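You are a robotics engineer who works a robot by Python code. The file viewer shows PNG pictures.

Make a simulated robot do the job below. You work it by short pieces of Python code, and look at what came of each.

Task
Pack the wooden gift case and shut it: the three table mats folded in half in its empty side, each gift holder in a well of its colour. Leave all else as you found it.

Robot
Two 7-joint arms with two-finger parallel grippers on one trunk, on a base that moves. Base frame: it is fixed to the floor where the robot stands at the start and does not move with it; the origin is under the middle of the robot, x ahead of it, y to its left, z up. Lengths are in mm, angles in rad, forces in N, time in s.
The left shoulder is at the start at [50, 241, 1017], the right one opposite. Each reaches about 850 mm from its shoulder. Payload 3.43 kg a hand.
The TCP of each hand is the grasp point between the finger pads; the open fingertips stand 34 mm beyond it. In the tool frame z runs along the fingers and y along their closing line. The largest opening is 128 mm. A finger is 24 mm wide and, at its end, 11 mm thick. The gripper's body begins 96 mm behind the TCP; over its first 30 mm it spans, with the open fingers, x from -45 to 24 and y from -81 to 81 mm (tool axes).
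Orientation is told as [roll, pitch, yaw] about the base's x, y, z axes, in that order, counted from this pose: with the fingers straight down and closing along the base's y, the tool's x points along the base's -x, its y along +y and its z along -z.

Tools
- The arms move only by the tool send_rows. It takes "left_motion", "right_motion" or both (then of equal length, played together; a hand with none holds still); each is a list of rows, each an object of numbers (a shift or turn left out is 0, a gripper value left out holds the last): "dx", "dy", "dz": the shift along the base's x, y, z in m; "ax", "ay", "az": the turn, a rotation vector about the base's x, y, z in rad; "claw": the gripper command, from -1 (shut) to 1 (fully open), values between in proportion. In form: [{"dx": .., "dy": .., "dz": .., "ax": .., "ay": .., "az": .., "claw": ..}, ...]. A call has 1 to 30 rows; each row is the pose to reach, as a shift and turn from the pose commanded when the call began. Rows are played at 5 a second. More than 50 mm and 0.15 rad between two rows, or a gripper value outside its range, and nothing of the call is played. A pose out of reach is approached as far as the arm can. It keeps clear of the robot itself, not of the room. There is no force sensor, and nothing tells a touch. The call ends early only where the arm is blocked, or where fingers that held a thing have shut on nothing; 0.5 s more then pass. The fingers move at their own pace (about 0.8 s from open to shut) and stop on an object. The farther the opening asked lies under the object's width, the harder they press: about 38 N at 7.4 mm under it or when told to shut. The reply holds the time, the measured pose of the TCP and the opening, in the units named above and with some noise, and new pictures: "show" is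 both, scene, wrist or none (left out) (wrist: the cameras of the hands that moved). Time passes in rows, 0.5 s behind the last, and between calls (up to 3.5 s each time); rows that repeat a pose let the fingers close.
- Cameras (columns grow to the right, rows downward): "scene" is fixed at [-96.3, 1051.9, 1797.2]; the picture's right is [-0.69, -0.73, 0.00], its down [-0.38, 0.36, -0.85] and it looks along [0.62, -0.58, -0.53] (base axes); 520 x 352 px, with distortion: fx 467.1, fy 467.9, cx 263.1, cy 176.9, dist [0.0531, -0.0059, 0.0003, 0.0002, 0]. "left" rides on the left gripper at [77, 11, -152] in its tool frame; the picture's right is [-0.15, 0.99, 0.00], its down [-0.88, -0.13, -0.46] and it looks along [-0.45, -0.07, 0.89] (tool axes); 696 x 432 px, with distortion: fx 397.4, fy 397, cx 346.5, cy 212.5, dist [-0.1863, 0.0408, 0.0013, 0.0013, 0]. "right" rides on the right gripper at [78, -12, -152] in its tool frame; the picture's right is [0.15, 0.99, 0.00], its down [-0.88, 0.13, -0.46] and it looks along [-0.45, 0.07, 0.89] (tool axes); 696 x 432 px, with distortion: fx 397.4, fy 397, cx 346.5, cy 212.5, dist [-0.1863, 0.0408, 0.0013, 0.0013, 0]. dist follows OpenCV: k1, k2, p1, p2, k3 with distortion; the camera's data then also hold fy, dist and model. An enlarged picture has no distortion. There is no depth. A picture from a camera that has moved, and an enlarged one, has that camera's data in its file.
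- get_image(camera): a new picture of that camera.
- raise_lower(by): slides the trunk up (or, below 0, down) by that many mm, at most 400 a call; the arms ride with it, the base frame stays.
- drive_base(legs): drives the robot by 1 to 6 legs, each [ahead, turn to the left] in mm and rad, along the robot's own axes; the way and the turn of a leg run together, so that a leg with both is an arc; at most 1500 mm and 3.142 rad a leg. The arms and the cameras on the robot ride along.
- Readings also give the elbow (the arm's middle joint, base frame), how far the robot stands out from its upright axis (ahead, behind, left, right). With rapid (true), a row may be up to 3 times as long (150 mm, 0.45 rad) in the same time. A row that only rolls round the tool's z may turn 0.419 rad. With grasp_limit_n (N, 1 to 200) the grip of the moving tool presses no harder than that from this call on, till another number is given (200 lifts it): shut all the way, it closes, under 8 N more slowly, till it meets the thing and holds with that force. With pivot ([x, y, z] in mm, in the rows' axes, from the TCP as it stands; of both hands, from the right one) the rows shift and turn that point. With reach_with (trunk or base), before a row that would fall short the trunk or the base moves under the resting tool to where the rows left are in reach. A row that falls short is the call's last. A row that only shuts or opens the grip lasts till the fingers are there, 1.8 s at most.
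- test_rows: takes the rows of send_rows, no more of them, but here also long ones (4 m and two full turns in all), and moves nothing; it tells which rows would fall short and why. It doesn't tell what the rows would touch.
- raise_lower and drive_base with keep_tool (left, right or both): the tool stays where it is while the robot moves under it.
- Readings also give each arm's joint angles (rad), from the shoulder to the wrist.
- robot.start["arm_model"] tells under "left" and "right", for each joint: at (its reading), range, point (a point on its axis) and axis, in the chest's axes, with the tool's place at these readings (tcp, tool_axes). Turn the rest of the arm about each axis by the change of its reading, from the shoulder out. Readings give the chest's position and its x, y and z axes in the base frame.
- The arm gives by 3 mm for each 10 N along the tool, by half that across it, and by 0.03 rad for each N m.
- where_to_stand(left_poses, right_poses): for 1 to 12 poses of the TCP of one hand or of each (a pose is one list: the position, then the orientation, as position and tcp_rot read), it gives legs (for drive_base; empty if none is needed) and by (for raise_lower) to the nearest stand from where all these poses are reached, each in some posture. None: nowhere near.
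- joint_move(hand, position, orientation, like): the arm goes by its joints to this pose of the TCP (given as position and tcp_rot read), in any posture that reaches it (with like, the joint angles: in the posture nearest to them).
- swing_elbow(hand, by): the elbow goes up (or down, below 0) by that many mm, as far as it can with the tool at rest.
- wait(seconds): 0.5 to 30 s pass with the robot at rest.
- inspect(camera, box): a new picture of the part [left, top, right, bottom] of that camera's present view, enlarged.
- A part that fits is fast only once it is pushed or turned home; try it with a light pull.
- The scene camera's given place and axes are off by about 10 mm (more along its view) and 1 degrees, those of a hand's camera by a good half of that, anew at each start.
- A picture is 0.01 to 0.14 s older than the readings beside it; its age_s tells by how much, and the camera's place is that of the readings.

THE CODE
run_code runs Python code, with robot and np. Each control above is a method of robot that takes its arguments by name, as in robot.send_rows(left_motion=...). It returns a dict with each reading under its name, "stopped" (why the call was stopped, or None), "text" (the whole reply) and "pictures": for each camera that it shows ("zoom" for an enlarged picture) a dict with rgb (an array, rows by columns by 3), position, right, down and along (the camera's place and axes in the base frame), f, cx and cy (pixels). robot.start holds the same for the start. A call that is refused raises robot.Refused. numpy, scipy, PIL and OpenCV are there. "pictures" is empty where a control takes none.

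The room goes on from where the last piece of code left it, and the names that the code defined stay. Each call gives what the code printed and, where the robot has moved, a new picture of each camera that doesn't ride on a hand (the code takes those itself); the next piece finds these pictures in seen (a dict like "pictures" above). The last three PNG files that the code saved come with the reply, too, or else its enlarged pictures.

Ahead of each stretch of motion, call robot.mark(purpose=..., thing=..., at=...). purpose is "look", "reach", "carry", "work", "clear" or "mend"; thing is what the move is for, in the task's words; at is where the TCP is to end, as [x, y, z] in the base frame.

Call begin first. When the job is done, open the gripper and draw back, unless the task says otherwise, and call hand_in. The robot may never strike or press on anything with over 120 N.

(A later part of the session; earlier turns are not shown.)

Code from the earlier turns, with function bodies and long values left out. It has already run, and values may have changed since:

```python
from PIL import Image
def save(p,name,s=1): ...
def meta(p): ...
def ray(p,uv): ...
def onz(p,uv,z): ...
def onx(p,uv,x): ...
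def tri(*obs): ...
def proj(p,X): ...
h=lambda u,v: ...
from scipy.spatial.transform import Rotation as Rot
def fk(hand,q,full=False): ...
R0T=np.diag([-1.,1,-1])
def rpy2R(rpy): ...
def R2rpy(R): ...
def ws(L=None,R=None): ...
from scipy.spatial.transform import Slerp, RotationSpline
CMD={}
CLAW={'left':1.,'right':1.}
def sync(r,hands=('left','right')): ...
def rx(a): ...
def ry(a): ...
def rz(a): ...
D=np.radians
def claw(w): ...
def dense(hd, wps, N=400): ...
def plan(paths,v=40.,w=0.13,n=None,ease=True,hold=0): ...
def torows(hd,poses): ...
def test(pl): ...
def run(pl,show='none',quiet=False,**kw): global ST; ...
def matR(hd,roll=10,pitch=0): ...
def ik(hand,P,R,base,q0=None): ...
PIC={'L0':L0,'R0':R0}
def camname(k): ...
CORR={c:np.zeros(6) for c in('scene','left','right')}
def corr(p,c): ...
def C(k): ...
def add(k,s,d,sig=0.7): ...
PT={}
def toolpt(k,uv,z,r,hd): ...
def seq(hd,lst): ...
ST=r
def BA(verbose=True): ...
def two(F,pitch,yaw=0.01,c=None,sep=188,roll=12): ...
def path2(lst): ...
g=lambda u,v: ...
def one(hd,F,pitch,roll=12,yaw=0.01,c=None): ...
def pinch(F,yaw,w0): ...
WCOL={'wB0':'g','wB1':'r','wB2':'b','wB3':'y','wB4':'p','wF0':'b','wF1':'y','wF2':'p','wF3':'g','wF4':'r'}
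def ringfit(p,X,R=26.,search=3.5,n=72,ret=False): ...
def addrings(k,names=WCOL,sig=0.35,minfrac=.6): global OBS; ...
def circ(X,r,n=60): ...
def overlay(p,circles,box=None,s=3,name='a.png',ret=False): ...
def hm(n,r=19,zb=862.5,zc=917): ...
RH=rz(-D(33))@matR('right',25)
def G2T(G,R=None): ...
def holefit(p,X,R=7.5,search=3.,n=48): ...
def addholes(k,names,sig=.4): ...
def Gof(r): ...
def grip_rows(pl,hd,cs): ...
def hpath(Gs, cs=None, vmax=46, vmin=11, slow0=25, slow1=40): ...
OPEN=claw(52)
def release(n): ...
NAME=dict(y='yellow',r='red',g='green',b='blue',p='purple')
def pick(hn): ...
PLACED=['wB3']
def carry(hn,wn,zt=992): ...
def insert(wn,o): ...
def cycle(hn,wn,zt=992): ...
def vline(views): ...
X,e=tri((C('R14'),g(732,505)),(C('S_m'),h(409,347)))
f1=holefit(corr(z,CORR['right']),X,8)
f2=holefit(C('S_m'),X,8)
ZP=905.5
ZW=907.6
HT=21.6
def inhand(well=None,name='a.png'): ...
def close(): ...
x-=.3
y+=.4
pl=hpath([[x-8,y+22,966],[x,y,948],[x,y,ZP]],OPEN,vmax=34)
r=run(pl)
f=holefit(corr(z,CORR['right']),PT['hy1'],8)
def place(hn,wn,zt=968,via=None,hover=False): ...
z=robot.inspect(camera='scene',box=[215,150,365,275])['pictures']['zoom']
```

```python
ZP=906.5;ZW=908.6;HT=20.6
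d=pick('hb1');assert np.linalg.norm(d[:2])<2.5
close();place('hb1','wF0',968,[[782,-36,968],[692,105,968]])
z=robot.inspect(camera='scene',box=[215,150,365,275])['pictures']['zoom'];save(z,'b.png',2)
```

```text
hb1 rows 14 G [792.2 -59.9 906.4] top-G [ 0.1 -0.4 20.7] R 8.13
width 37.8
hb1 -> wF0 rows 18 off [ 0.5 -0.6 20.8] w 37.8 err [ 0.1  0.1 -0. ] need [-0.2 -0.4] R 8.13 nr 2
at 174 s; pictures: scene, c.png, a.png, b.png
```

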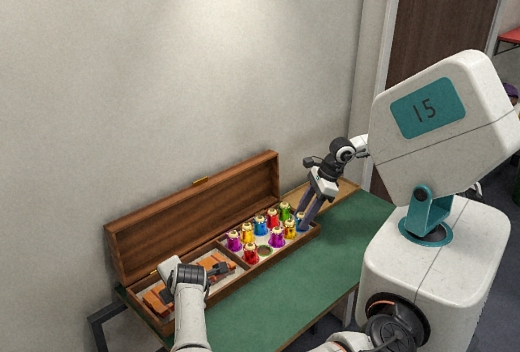

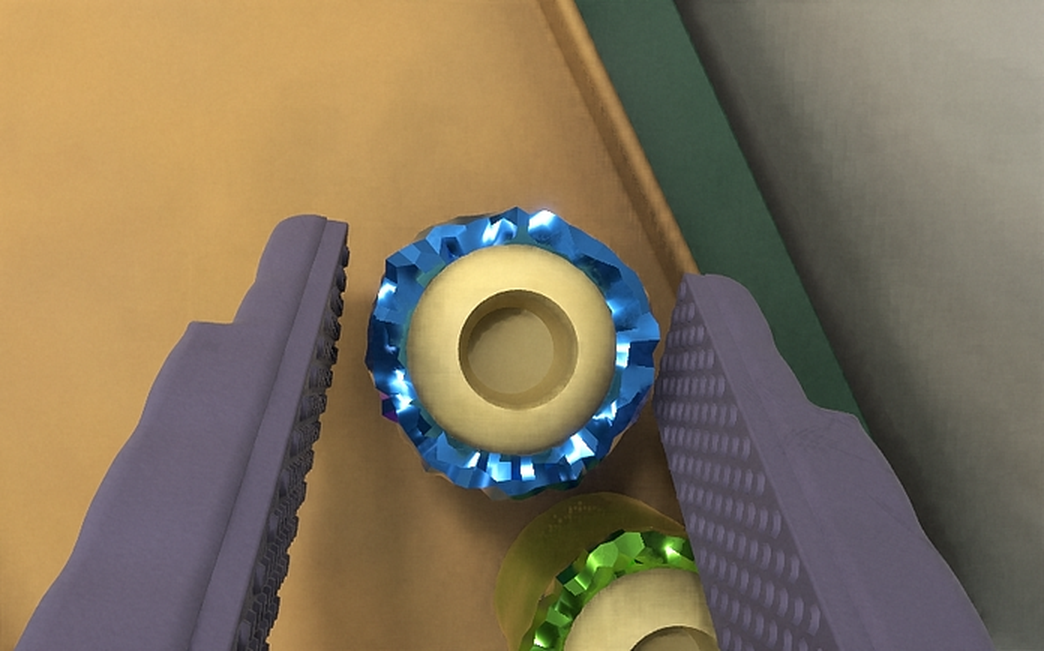

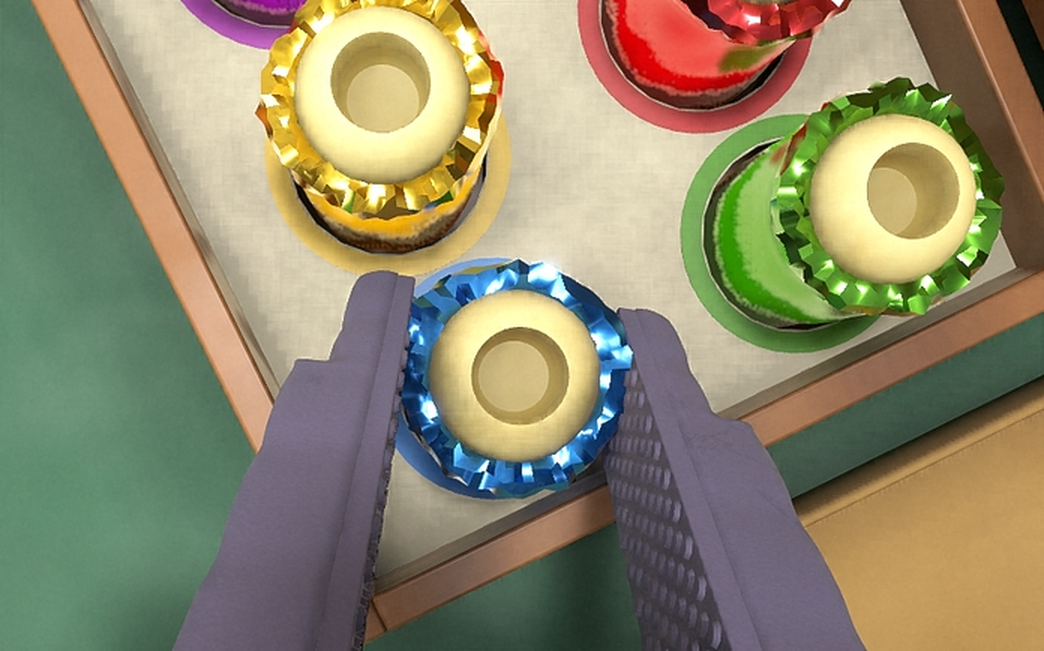

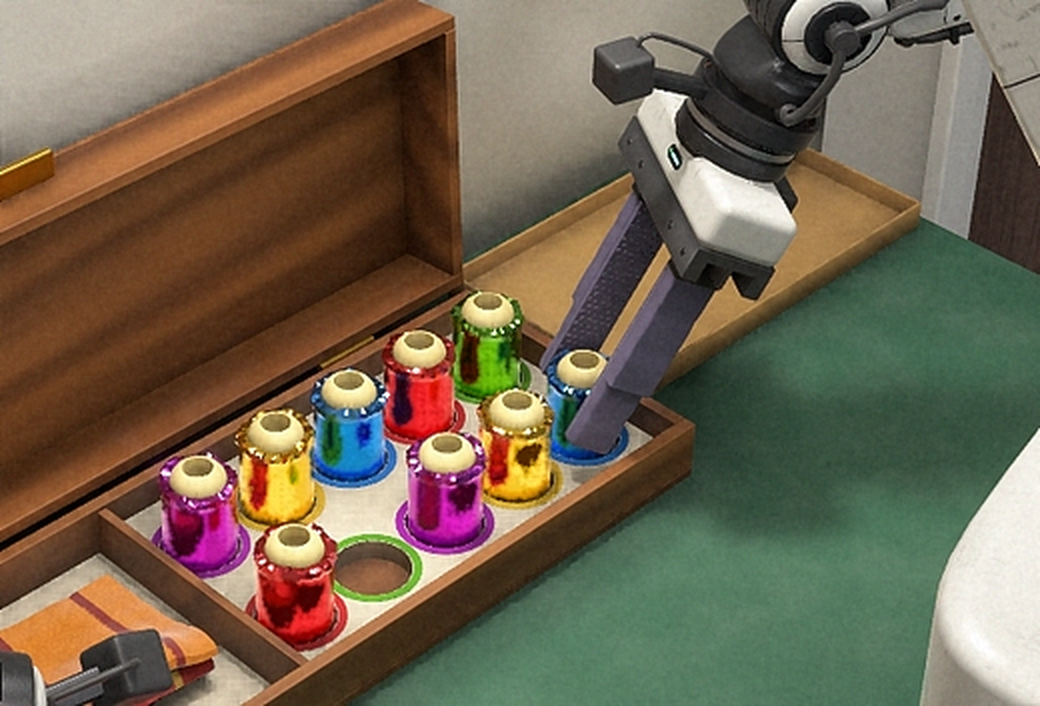

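```python
def yawpath(pl,a0,a1,i0,i1):
    rows=pl['right'];out=[]
    for i,(P,R,c) in enumerate(rows):
        G=P+22*RH[:,2];t=np.clip((i+1-i0)/(i1-i0),0,1);t=t*t*(3-2*t);Rn=rz(-D(a0+(a1-a0)*t-33))@RH
        out.append((G2T(G,Rn),Rn,c))
    return {'right':out}
RG=rz(-D(32))@RH
G=CMD['right'][0]+22*RH[:,2];x,y,_=PT['hg2'];y+=.3
robot.mark(purpose='reach',thing='green gift holder',at=G2T([x,y,ZP],RG).tolist())
pl=hpath([[G[0],G[1],944],[G[0]+8,G[1]-25,964],[x-12,y+24,964],[x,y,946],[x,y,ZP]],OPEN,vmax=42)
n=len(pl['right']);pl=yawpath(pl,33,65,3,n-4);print(n,test(pl))
r=run(pl)
z=robot.inspect(camera='right',box=[230,90,490,290])['pictures']['zoom'];f=holefit(corr(z,CORR['right']),PT['hg2'],8);d=f[0]-Gof(r);print(d)
assert np.linalg.norm(d[:2])<2.5
close()
z=robot.inspect(camera='right',box=[230,90,490,290])['pictures']['zoom'];save(z,'c.png',1.5)
f=holefit(corr(z,CORR['right']),PT['hg2'],8);offG=f[0]-Gof(ST);print(offG)
```

```text
14 every row is in reach
right t 176.9 pos [784.4, -114.7, 925.8] err [ 0.5 -0.1 -0.6] rot mrad [1.9 4.6 3.9] w 51.8 q [2.054, 1.332, -2.143, 1.304, -1.299, 1.091, -0.328]
[ 0.3 -1.  21.2]
width 37.5
[ 0.2 -0.9 20.3]
at 179 s; pictures: scene, c.png
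```

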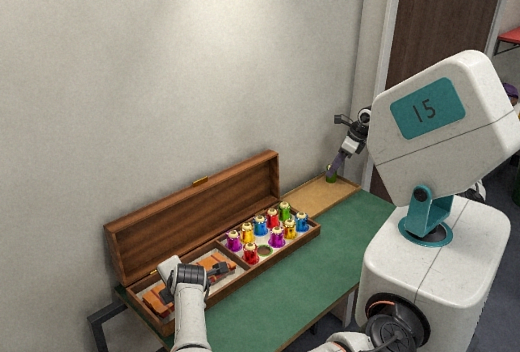

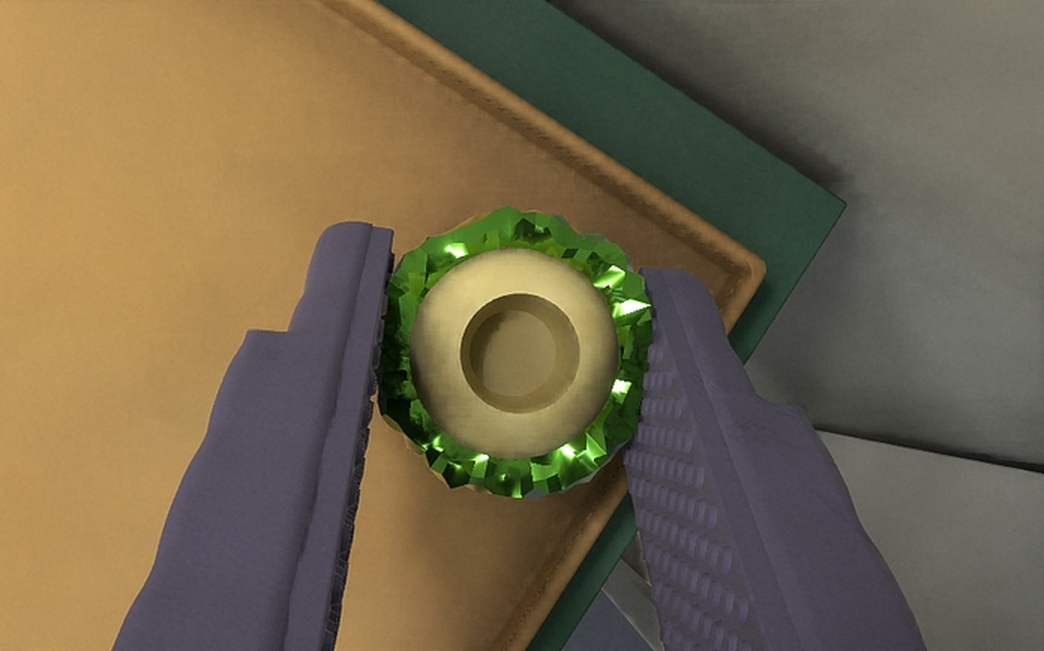

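```python
off=rz(D(32))@offG;wx,wy,_=PT['wF3']+[.45-off[0],.05-off[1],0];zt=990
robot.mark(purpose='carry',thing='green gift holder',at=G2T([wx,wy,ZW]).tolist())
G=CMD['right'][0]+22*RG[:,2];keep=CMD['right'];CMD['right']=(G2T(G),RH)
pl=hpath([[G[0],G[1],940],[G[0]-20,G[1]+40,972],[680,110,zt],[wx+1,wy-24,zt],[wx,wy,zt-16],[wx,wy,931]],vmax=36,slow0=40,slow1=45);CMD['right']=keep
pl=yawpath(pl,65,33,3,12);print(len(pl['right']),test(pl))
r=run(pl);assert not r['stopped']
o=inhand('wF3');print(o);assert np.linalg.norm(o['need'])<2 and abs(o['R']-8.12)<.1
wx+=o['need'][0];wy+=o['need'][1];r=run(plan({'right':[(G2T([wx,wy,ZW+.2]),RH)]},v=11))
o=inhand('wF3');print(o)
assert abs(o['R']-8.12)<.1 and abs(o['G'][2]-ZW)<1.3
release('green gift holder');PLACED.append('wF3')
z=robot.inspect(camera='scene',box=[215,150,365,275])['pictures']['zoom'];save(z,'b.png',2)
z=robot.inspect(camera='scene',box=[175,160,235,205])['pictures']['zoom'];save(z,'c.png',2);PIC['S_tab']=z
```

```text
22 every row is in reach
right t 183.4 pos [660.9, 335.1, 950.4] err [-0.3  0.3 -0.5] rot mrad [-0.6 -3.9 -4.9] w 37.5 q [2.063, 0.63, -2.059, 1.88, -1.421, 0.883, 0.415]
{'G': array([666.1, 342.9, 930.5]), 'top': array([666.3, 342.1, 951.1]), 'R': np.float64(8.102621869683757), 'ringoff': array([ 0.4, -0.2]), 'nr': 2, 'need': array([ 0.6, -0.4])}
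right t 184.5 pos [661.8, 334.8, 928.7] err [-0.   0.4 -0. ] rot mrad [ 1.1 -5.  -2.9] w 37.5 q [2.025, 0.625, -2.082, 1.885, -1.477, 0.843, 0.44]
{'G': array([667. , 342.6, 908.8]), 'top': array([667.2, 341.9, 929.4]), 'R': np.float64(8.108185347093226), 'ringoff': array([ 0.4, -0.1]), 'nr': 2, 'need': array([-0.4, -0.2])}
at 185 s; pictures: scene, a.png, b.png, c.png
```

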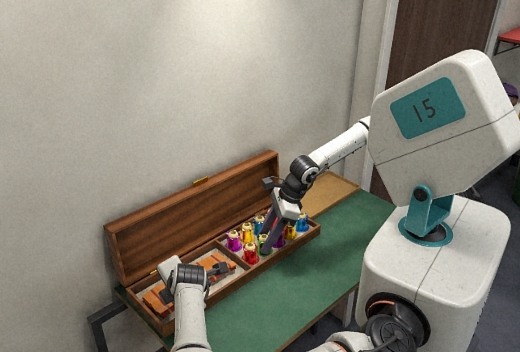

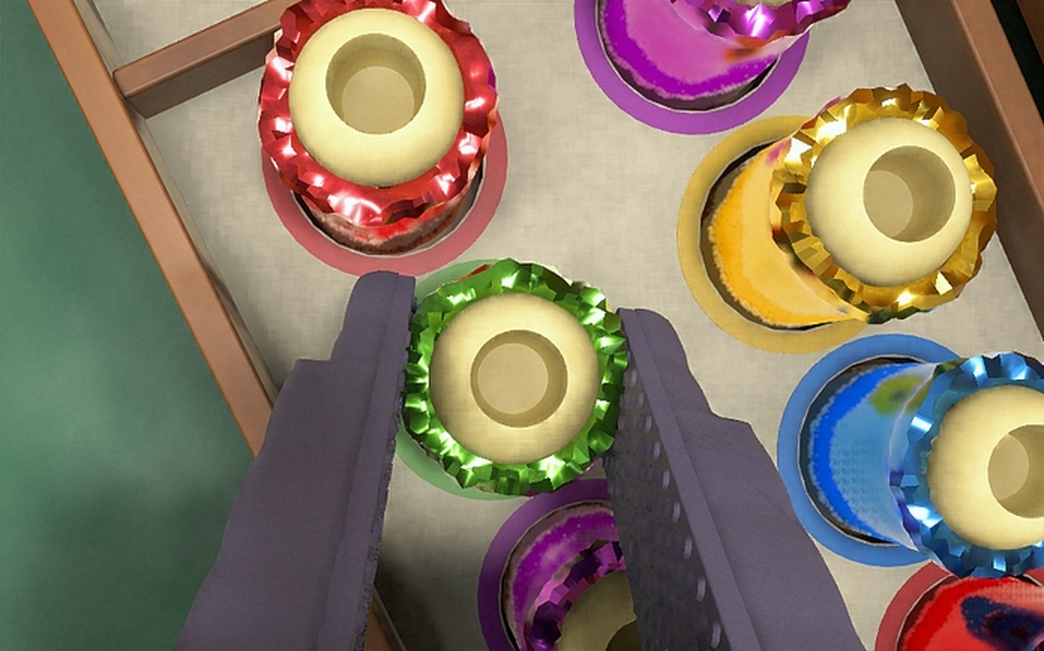

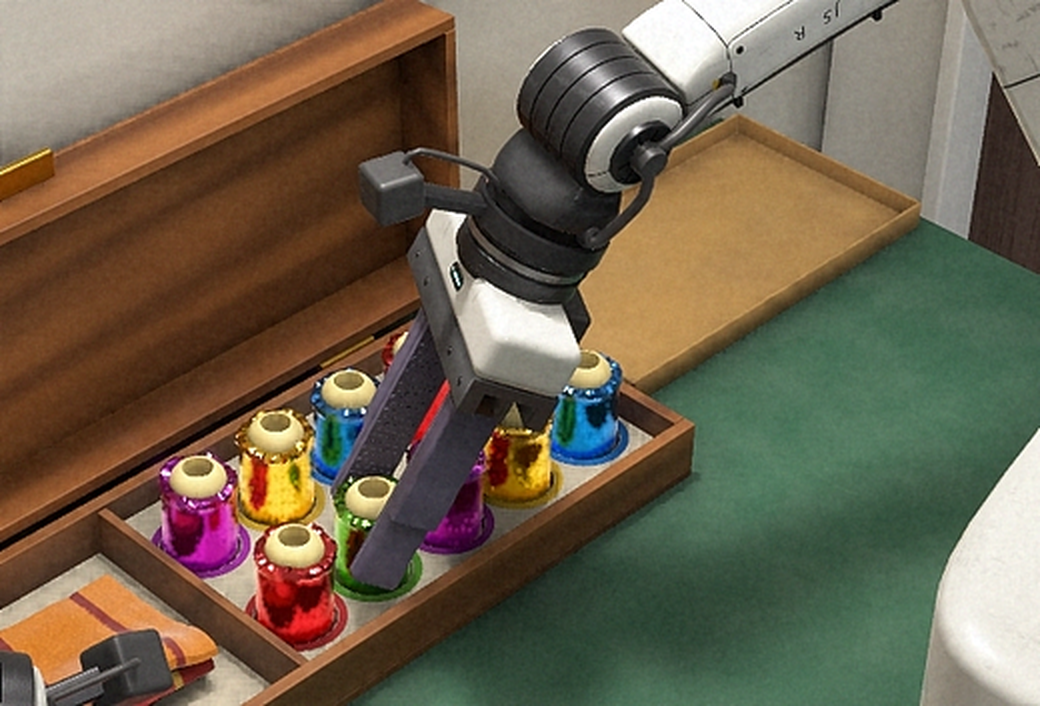

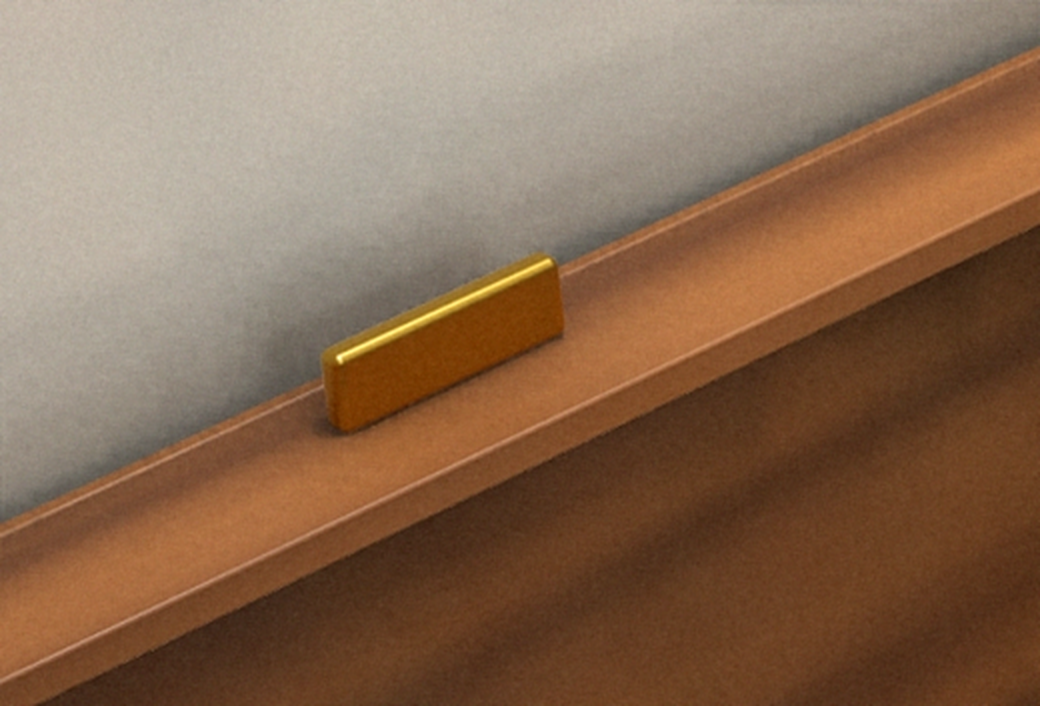

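```python
st=C('S_tab');r11=C('R11');r10=C('R10')
print('tab base +y',tri((st,h(345,431)),(r11,g(1014,415)),(r10,g(850,457))))
print('tab base -y',tri((st,h(564,332)),(r11,g(973,513))))
print('tab top -y',tri((st,h(557,262)),(r11,g(1003,521))))
print('tab top +y',tri((st,h(337,360)),(r10,g(888,478))))
sw=C('S_wells');sc=C('S_case')
print('pin R',tri((C('R13'),g(632,163)),(sw,h(440,194))),tri((C('R13'),g(683,268)),(sw,h(514,155))))
print('pin L',tri((C('L4'),g(257,380)),(sc,h(396,262))),tri((C('L4'),g(262,441)),(sc,h(323,303))))
print('lid top corner L',tri((C('L11'),g(52,490)),(C('S_lid'),h(150,434))))
Image.fromarray(PIC['R11']['rgb']).crop((600,240,696,380)).resize((672,980),Image.LANCZOS).save('a.png')
z=robot.inspect(camera='scene',box=[125,240,260,335])['pictures']['zoom'];save(z,'b.png',2)
```

```text
tab base +y (array([ 824.8,  458.4, 1072.9]), [0.8, 0.8, 0.1])
tab base -y (array([ 824.9,  409.7, 1072.2]), [1.0, 1.0])
tab top -y (array([ 826.9,  410. , 1085.6]), [0.2, 0.2])
tab top +y (array([ 830. ,  456.3, 1083.4]), [0.3, 0.3])
pin R (array([792.7, 262.7, 896.6]), [0.1, 0.1]) (array([794.1, 221.3, 894.8]), [0.6, 0.6])
pin L (array([789. , 602.6, 897.1]), [0.3, 0.3]) (array([788.5, 643.5, 897.6]), [0.0, 0.0])
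lid top corner L (array([ 803. ,  716.8, 1070.7]), [0.4, 0.4])
at 185 s; pictures: a.png, b.png
```

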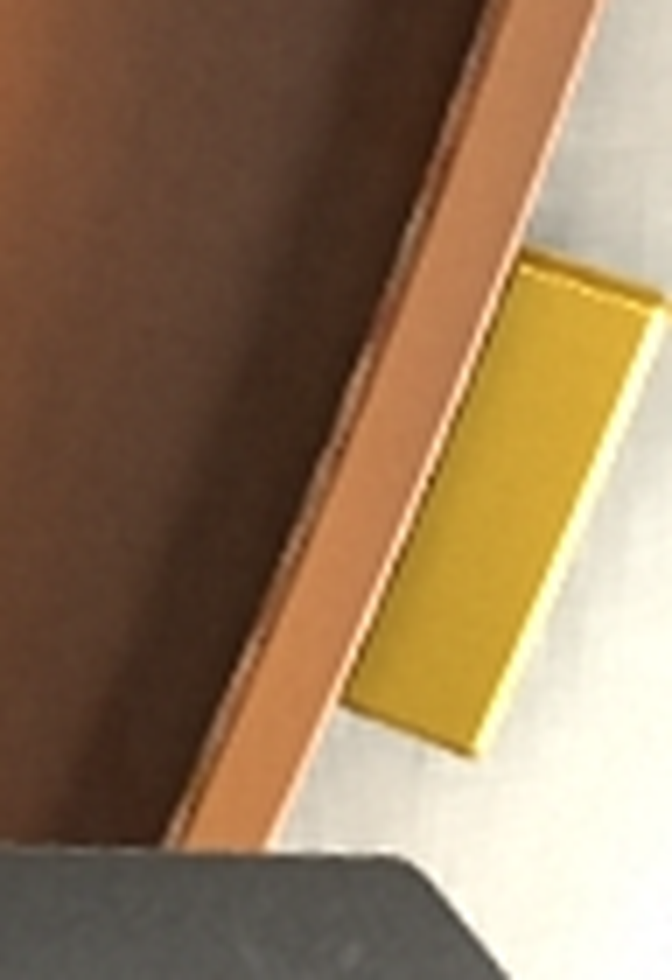

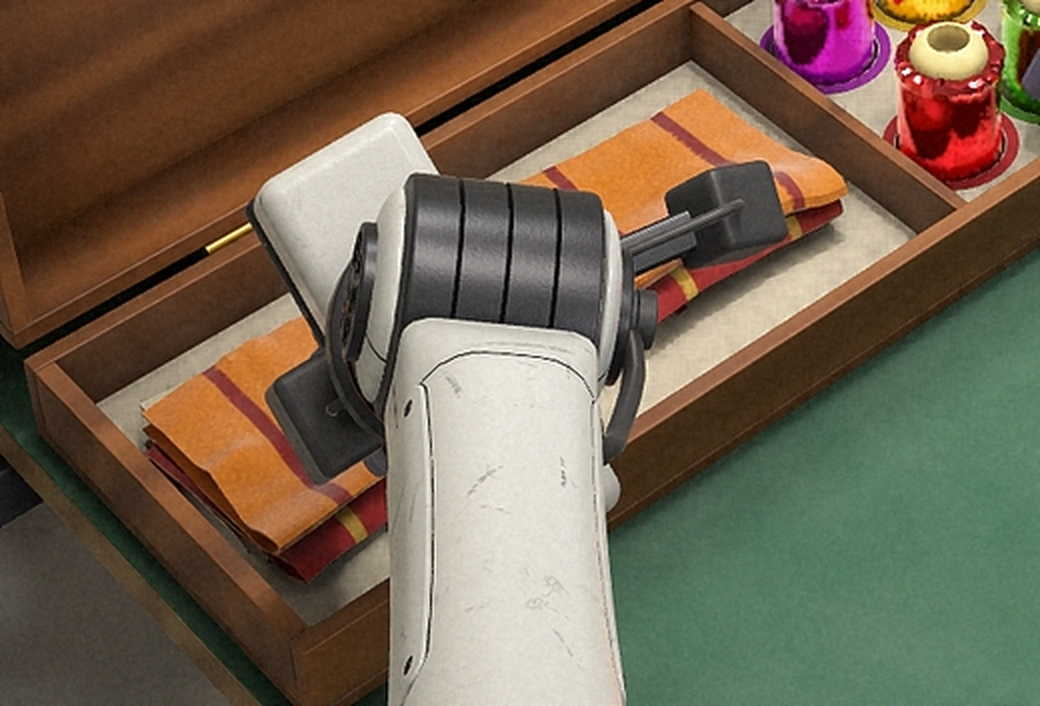

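```python
HG=np.array([790.9,433.,896.5]);TH0=94.3;YAW=0.0099
def lidpt(th,r_,n_,H=None):
    H=HG if H is None else H;t=D(th)
    return H+rz(YAW)@np.array([-r_*np.cos(t)+n_*np.sin(t),0,r_*np.sin(t)+n_*np.cos(t)])
def lidR(pitch): return rz(YAW)@ry(-D(pitch))@rz(np.pi)@R0T
def lidpose(th,pitch,back=0.,rp=186.3,n_=24.1,d=4.6):
    R=lidR(pitch);return (lidpt(th,rp,n_)-(34-d+back)*R[:,2],R)
P0_,P1_=29,58
G=CMD['right'][0]+22*RH[:,2]
Rm=Slerp([0,1],Rot.from_matrix([RH,lidR(P0_)]))(0.6).as_matrix()
Ll=CMD['left']
pre=lidpose(TH0,P0_,35)
paths={'right':[(G2T([G[0],G[1],948]),RH,OPEN),([700,385,1085],Rm,claw(62)),(*pre,claw(70))],
       'left':[(Ll[0]+[-14,2,14],Ll[1]),(Ll[0]+[-62,25,36],Ll[1]),(np.array([545,700,1005.]),Ll[1])]}
pl=plan(paths,v=30,w=.11);print(len(pl['right']),test(pl),pre[0])
ext={'right':[pl['right'][i] for i in range(1,len(pl['right']),2)]+[(*pre,0)]+[(*lidpose(th,P0_+(P1_-P0_)*(TH0-th)/TH0),0) for th in np.linspace(TH0,0,14)]}
print(test(ext));print(ext['right'][-1][0])
```

```text
13 every row is in reach [ 797.7  433.1 1136.8]
every row is in reach
[579.7 430.9 936.2]
at 185 s; pictures: scene
```

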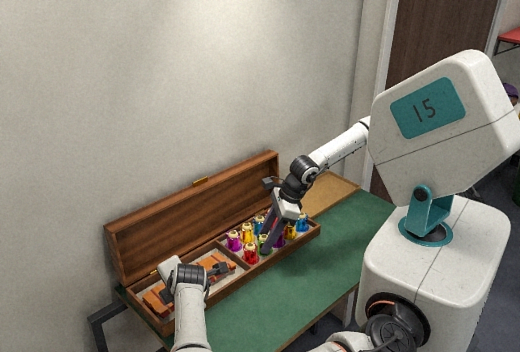

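```python
paths['left']=[(Ll[0]+[-14,2,14],Ll[1],CLAW['left']),(Ll[0]+[-68,25,38],Ll[1],claw(60)),(np.array([533,700,1008.]),Ll[1],1.)]
pl=plan(paths,v=30,w=.11)
robot.mark(purpose='reach',thing='lid of the gift case',at=lidpose(TH0,P0_)[0].tolist())
r=run(pl,show='wrist');PIC['R15']=r['pictures']['right']
save(PIC['R15'],'R.png',1.5)
z=robot.inspect(camera='right',box=[230,110,490,290])['pictures']['zoom'];PIC['R15z']=z
p=corr(z,CORR['right'])
tabc=np.array([lidpt(TH0,r_,n_)+[0,yy,0] for r_ in(174.3,190.3) for n_ in(21.5,26.7) for yy in(-25,25)])
overlay(p,[(tabc,(255,0,0)),(np.array([lidpt(TH0,174.3,n_)+[0,yy,0] for n_ in(2.5,45) for yy in np.linspace(-60,60,13)]),(0,255,255))],None,1.5,'a.png')
z=robot.inspect(camera='scene',box=[100,130,330,345])['pictures']['zoom'];save(z,'b.png',2)
```

```text
right t 188.3 pos [797.6, 432.3, 1136.2] err [-0.1 -0.8 -0.6] rot mrad [2.6 5.2 0.1] w 68.5 q [2.133, -0.145, -2.035, 0.627, -1.211, 1.417, 0.901]
left t 188.3 pos [533.4, 699.3, 1008.4] err [ 0.4 -0.7  0.4] rot mrad [ 2.9 -0.3 -2. ] w 128.0 q [2.133, 1.522, -1.927, 2.224, -1.571, 1.007, -1.114]
at 188 s; pictures: scene, R.png, a.png, b.png
```

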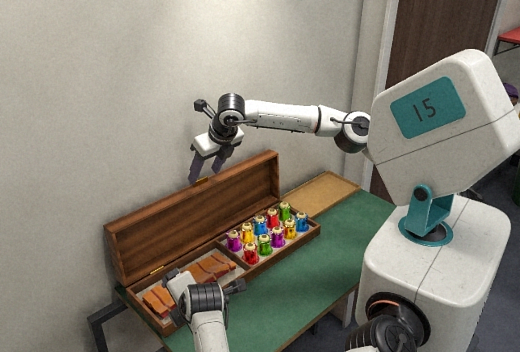

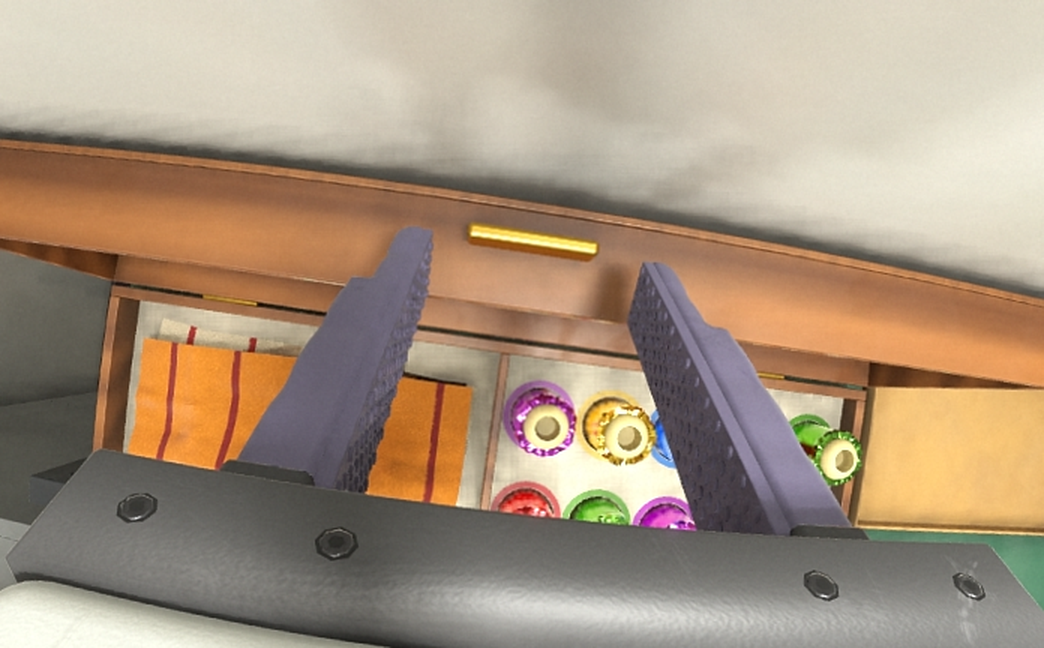

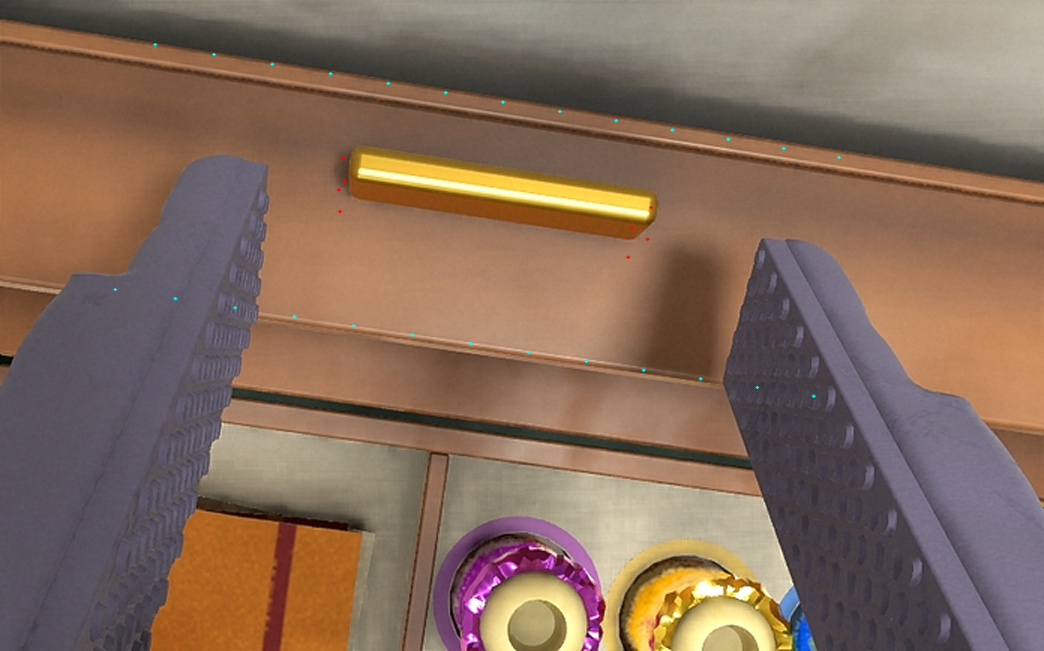

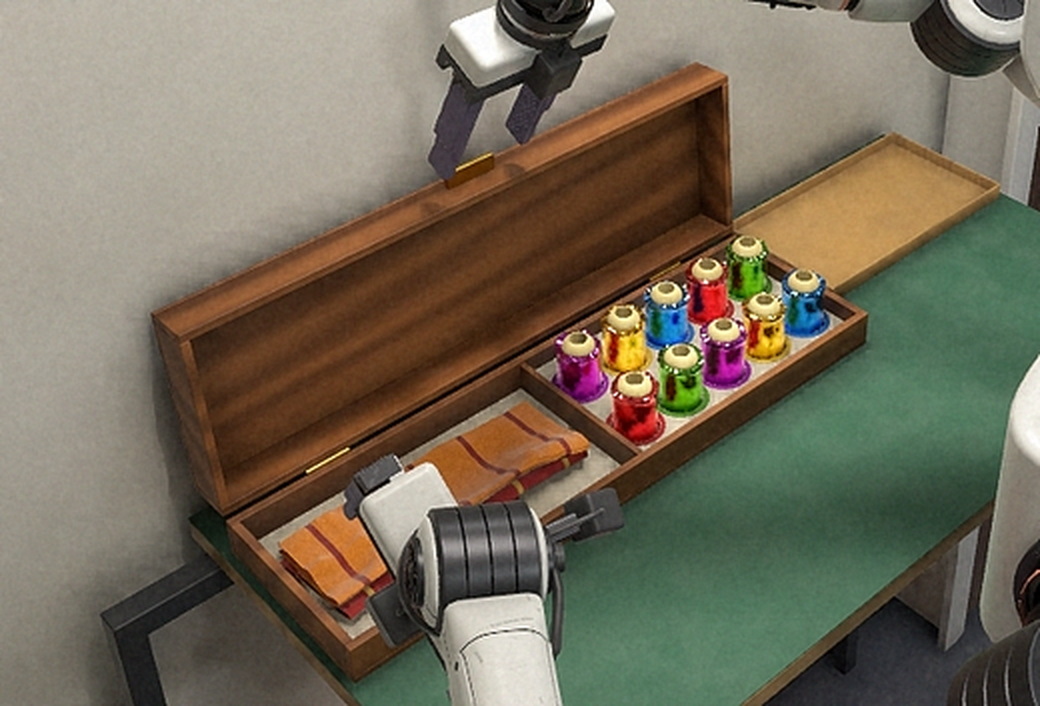

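```python
print(tri((p,g(351,197)),(st,h(345,431))),tri((p,g(635,239)),(st,h(564,332))))
print(tri((p,g(358,176)),(st,h(339,360))),tri((p,g(650,216)),(st,h(551,263))))
print(onz(p,g(355,147),1085),onz(p,g(655,193),1085))
z=robot.inspect(camera='scene',box=[128,268,190,325])['pictures']['zoom'];save(z,'a.png',2)
z=robot.inspect(camera='scene',box=[215,195,325,275])['pictures']['zoom'];save(z,'b.png',2)
z=robot.inspect(camera='right',box=[70,190,340,345])['pictures']['zoom'];save(z,'c.png',1.5)
```

```text
(array([ 828. ,  456.8, 1069.9]), [0.2, 0.2]) (array([ 828.7,  407.8, 1069. ]), [0.3, 0.3])
(array([ 829.5,  455.8, 1083.7]), [0.2, 0.2]) (array([ 830.7,  408.3, 1083. ]), [0.2, 0.2])
[ 833.6  456.7 1085. ] [ 834.   408.2 1085. ]
at 188 s; pictures: a.png, b.png, c.png
```

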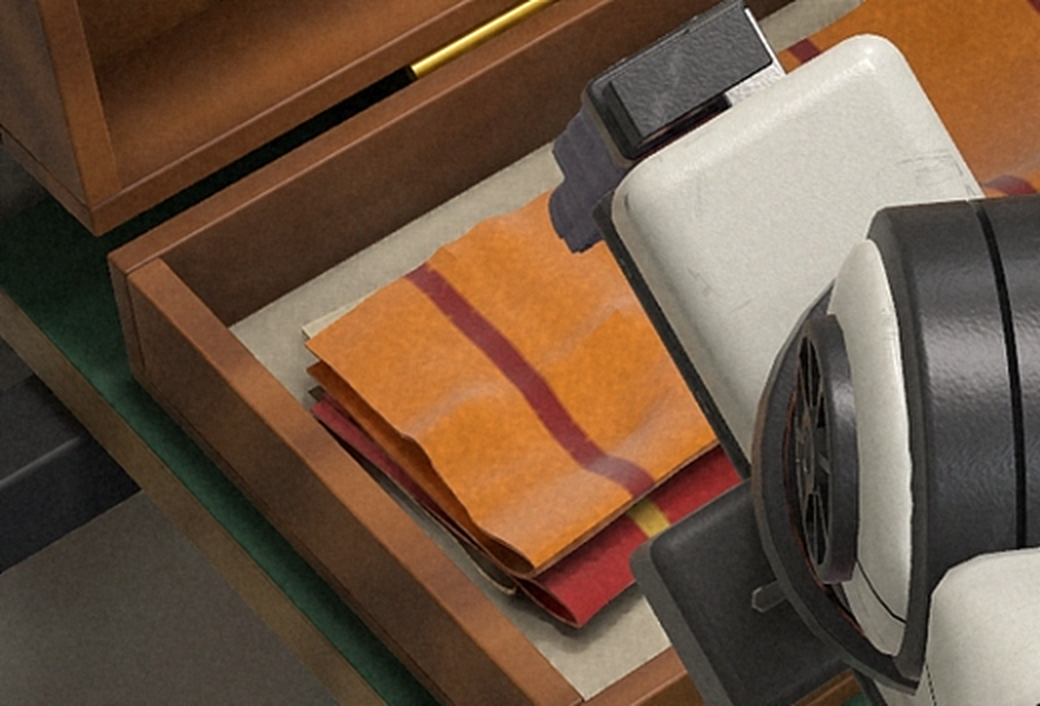

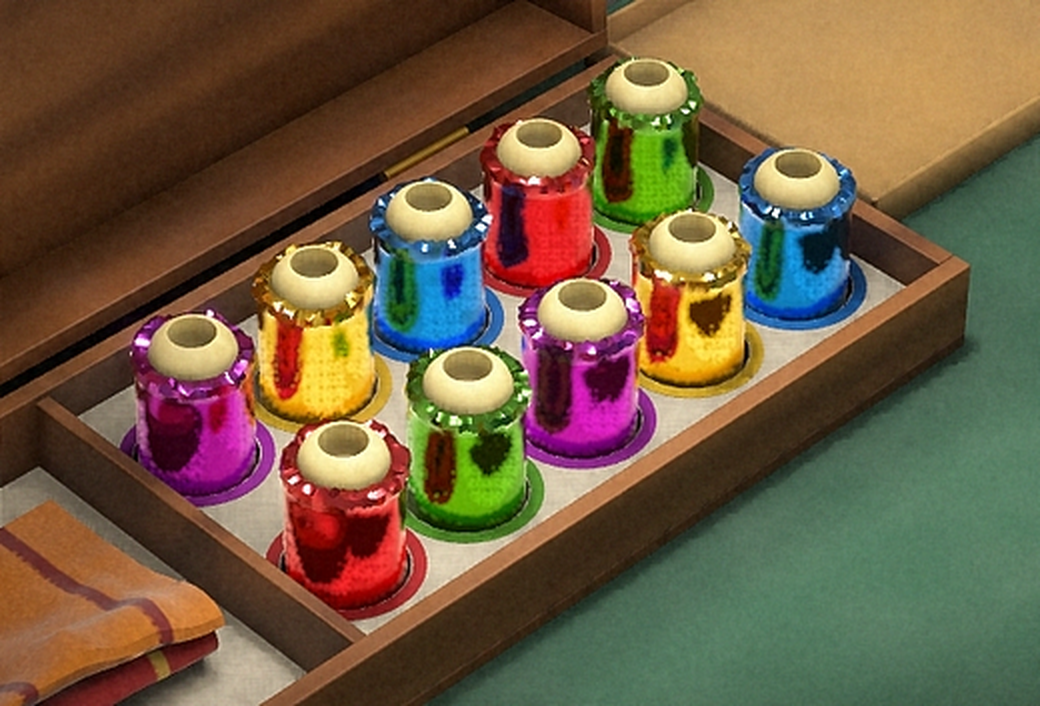

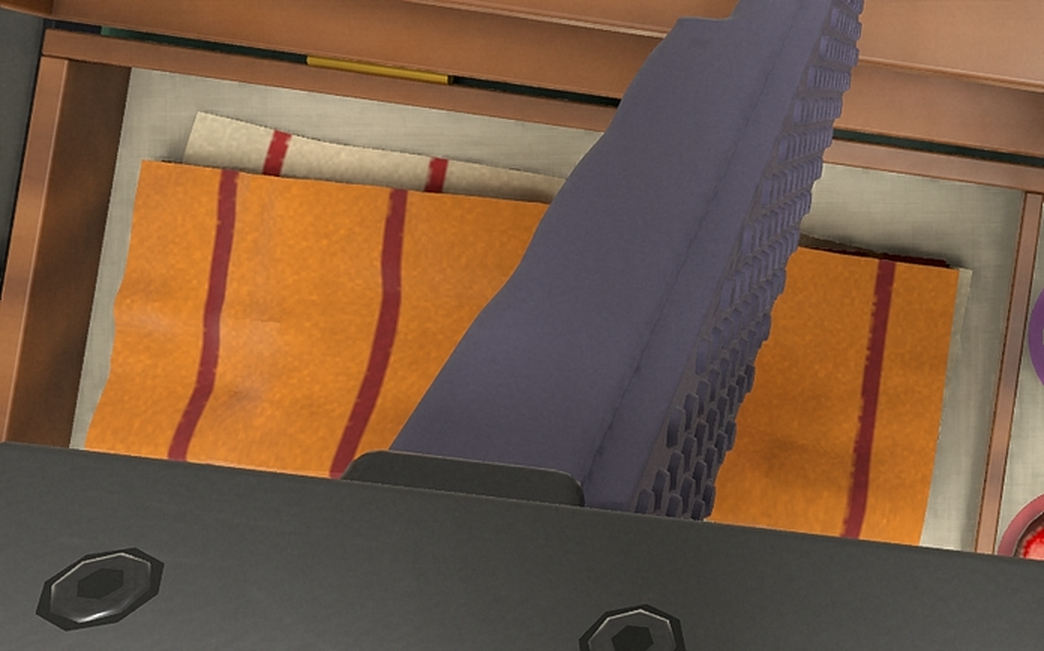

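```python
HG=np.array([790.9,432.8,896.5])
LP=lambda th,pitch,back=0.: lidpose(th,pitch,back,186.5,27.,4.)
pl=plan({'right':[(*LP(TH0,P0_),claw(64))]},v=12)
r=run(pl)
r=run({'right':[(*CMD['right'],-1)]*2},grasp_limit_n=16)
z=robot.inspect(camera='right',box=[230,110,490,290])['pictures']['zoom'];save(z,'a.png',1.5)
z=robot.inspect(camera='scene',box=[175,155,235,205])['pictures']['zoom'];save(z,'c.png',2)
```

```text
right t 189.5 pos [817.2, 433.4, 1107.0] err [-0.1  0.3  0.3] rot mrad [3.5 2.2 2.6] w 65.5 q [2.058, -0.168, -2.053, 0.56, -1.234, 1.374, 0.871]
right t 191.1 pos [817.8, 432.8, 1106.9] err [ 0.5 -0.3  0.2] rot mrad [3.5 2.2 2.6] w 49.8 q [2.056, -0.166, -2.053, 0.559, -1.234, 1.374, 0.869]
at 191 s; pictures: scene, a.png, c.png
```

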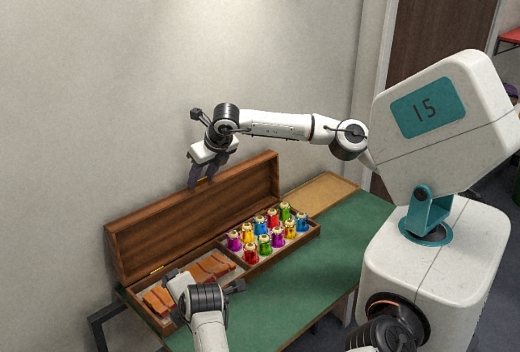

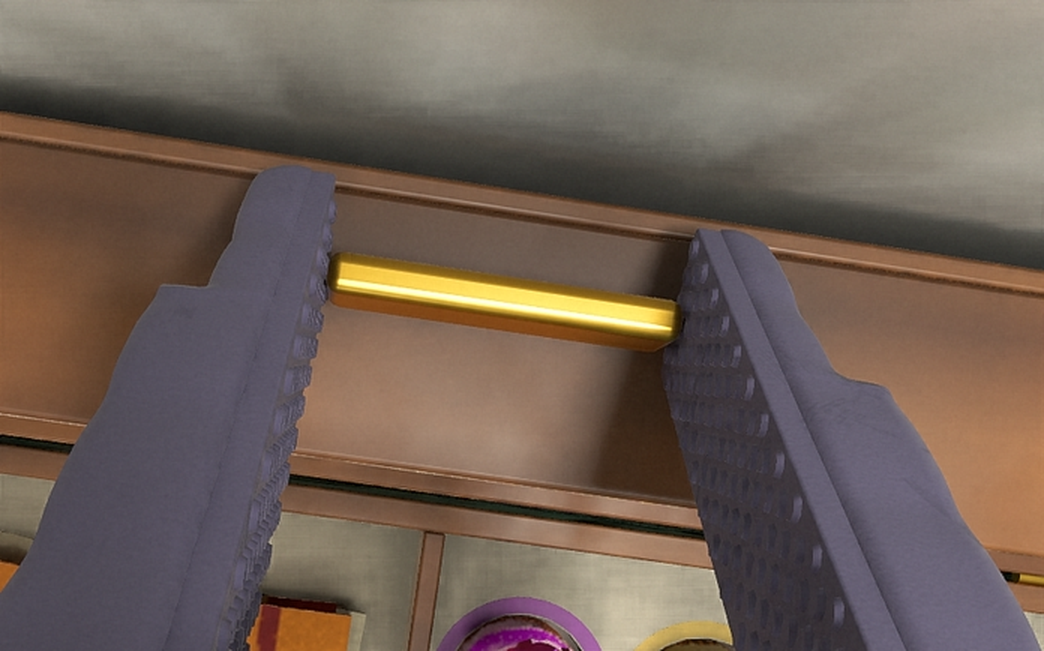

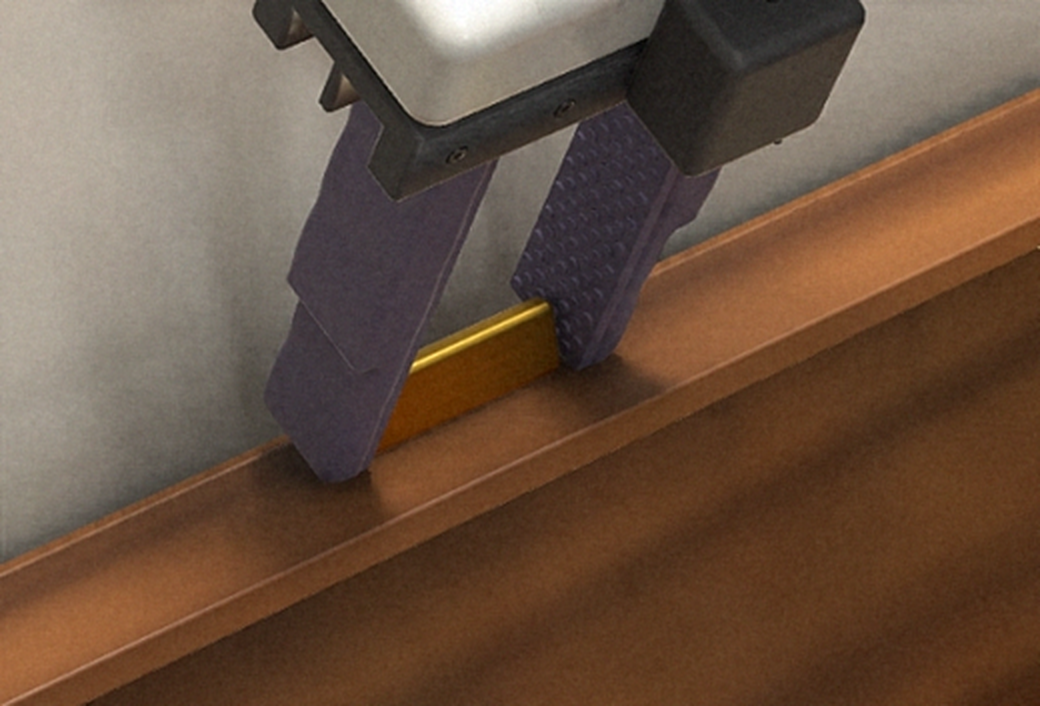

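```python
def arc(t0,t1,n,prof=None):
    sp=np.ones(n);sp[0]=.45;sp[1]=.8;sp[-1]=.35;sp[-2]=.65
    if prof is not None: sp=np.array(prof,float)
    ths=t0+(t1-t0)*np.cumsum(sp)/sp.sum()
    return {'right':[(*LP(t,P0_+(P1_-P0_)*(TH0-t)/TH0),-1) for t in ths]}
robot.mark(purpose='work',thing='lid of the gift case',at=LP(0,P1_)[0].tolist())
r=run(arc(TH0,65,7),grasp_limit_n=22)
z=robot.inspect(camera='right',box=[230,110,490,290])['pictures']['zoom'];save(z,'a.png',1.5)
z=robot.inspect(camera='scene',box=[100,130,330,345])['pictures']['zoom'];save(z,'b.png',2)
```

```text
right t 192.9 pos [718.5, 431.9, 1099.7] err [ 0.4 -0.2 -0.9] rot mrad [ 1.6 -3.6 -2.1] w 50.0 q [2.36, 0.003, -2.117, 1.384, -1.351, 1.19, 1.456]
at 193 s; pictures: scene, a.png, b.png
```

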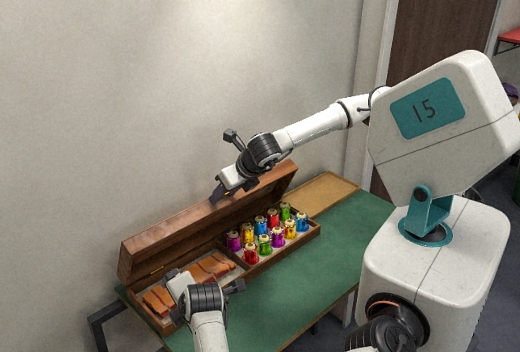

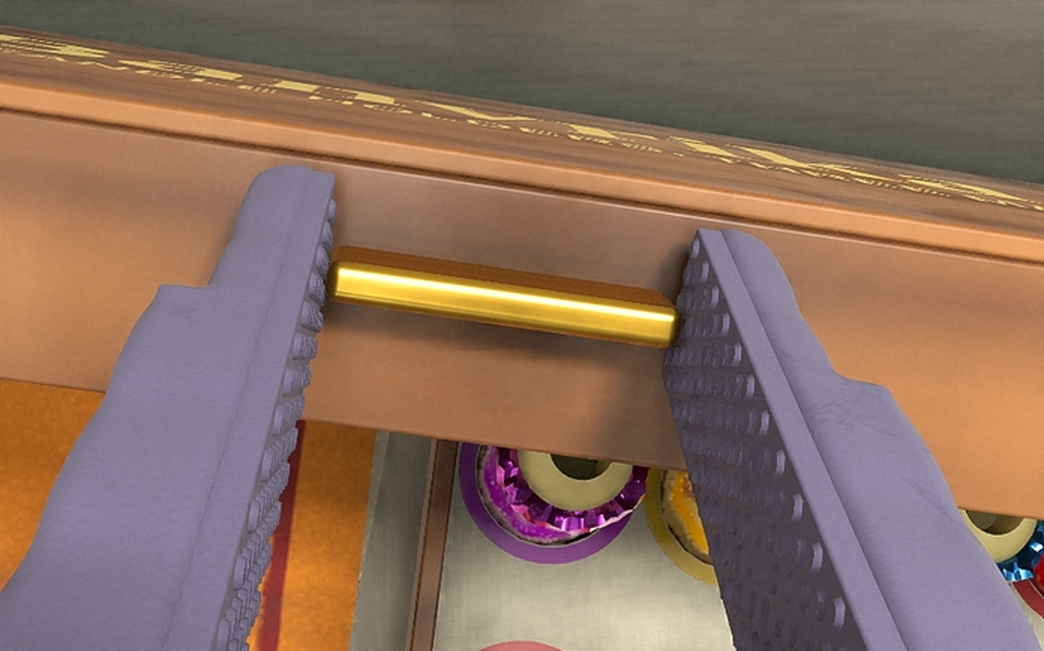

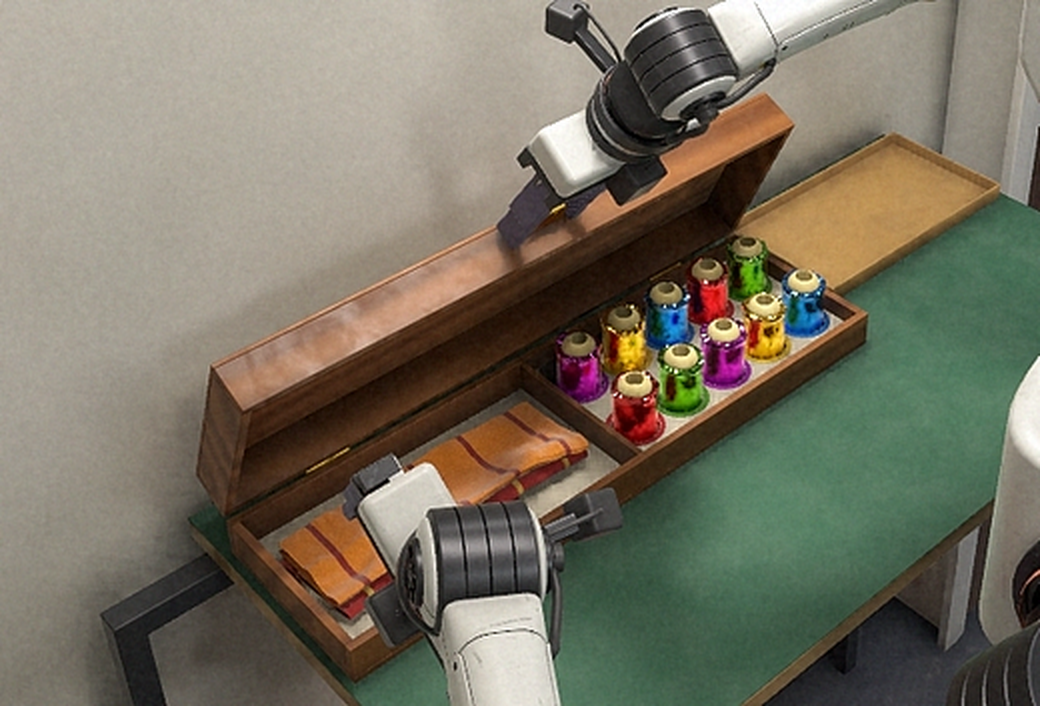

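```python
pl=arc(65,-1.0,15,[.45,.8,1,1,1,1,1,1,1,1,.9,.7,.5,.3,.18])
print(test(pl))
r=run(pl,show='wrist');save(r['pictures']['right'],'R.png',1.5)
z=robot.inspect(camera='scene',box=[105,230,215,345])['pictures']['zoom'];save(z,'a.png',2)
z=robot.inspect(camera='scene',box=[230,170,340,270])['pictures']['zoom'];save(z,'b.png',2)
```

```text
every row is in reach
right t 196.3 pos [579.5, 430.6, 937.8] err [ 1.1 -0.1  1.8] rot mrad [ 2.2 -8.3 -0.9] w 50.0 q [2.084, -0.246, -2.103, 1.981, -2.049, 1.56, 2.501]
at 196 s; pictures: scene, R.png, a.png, b.png
```

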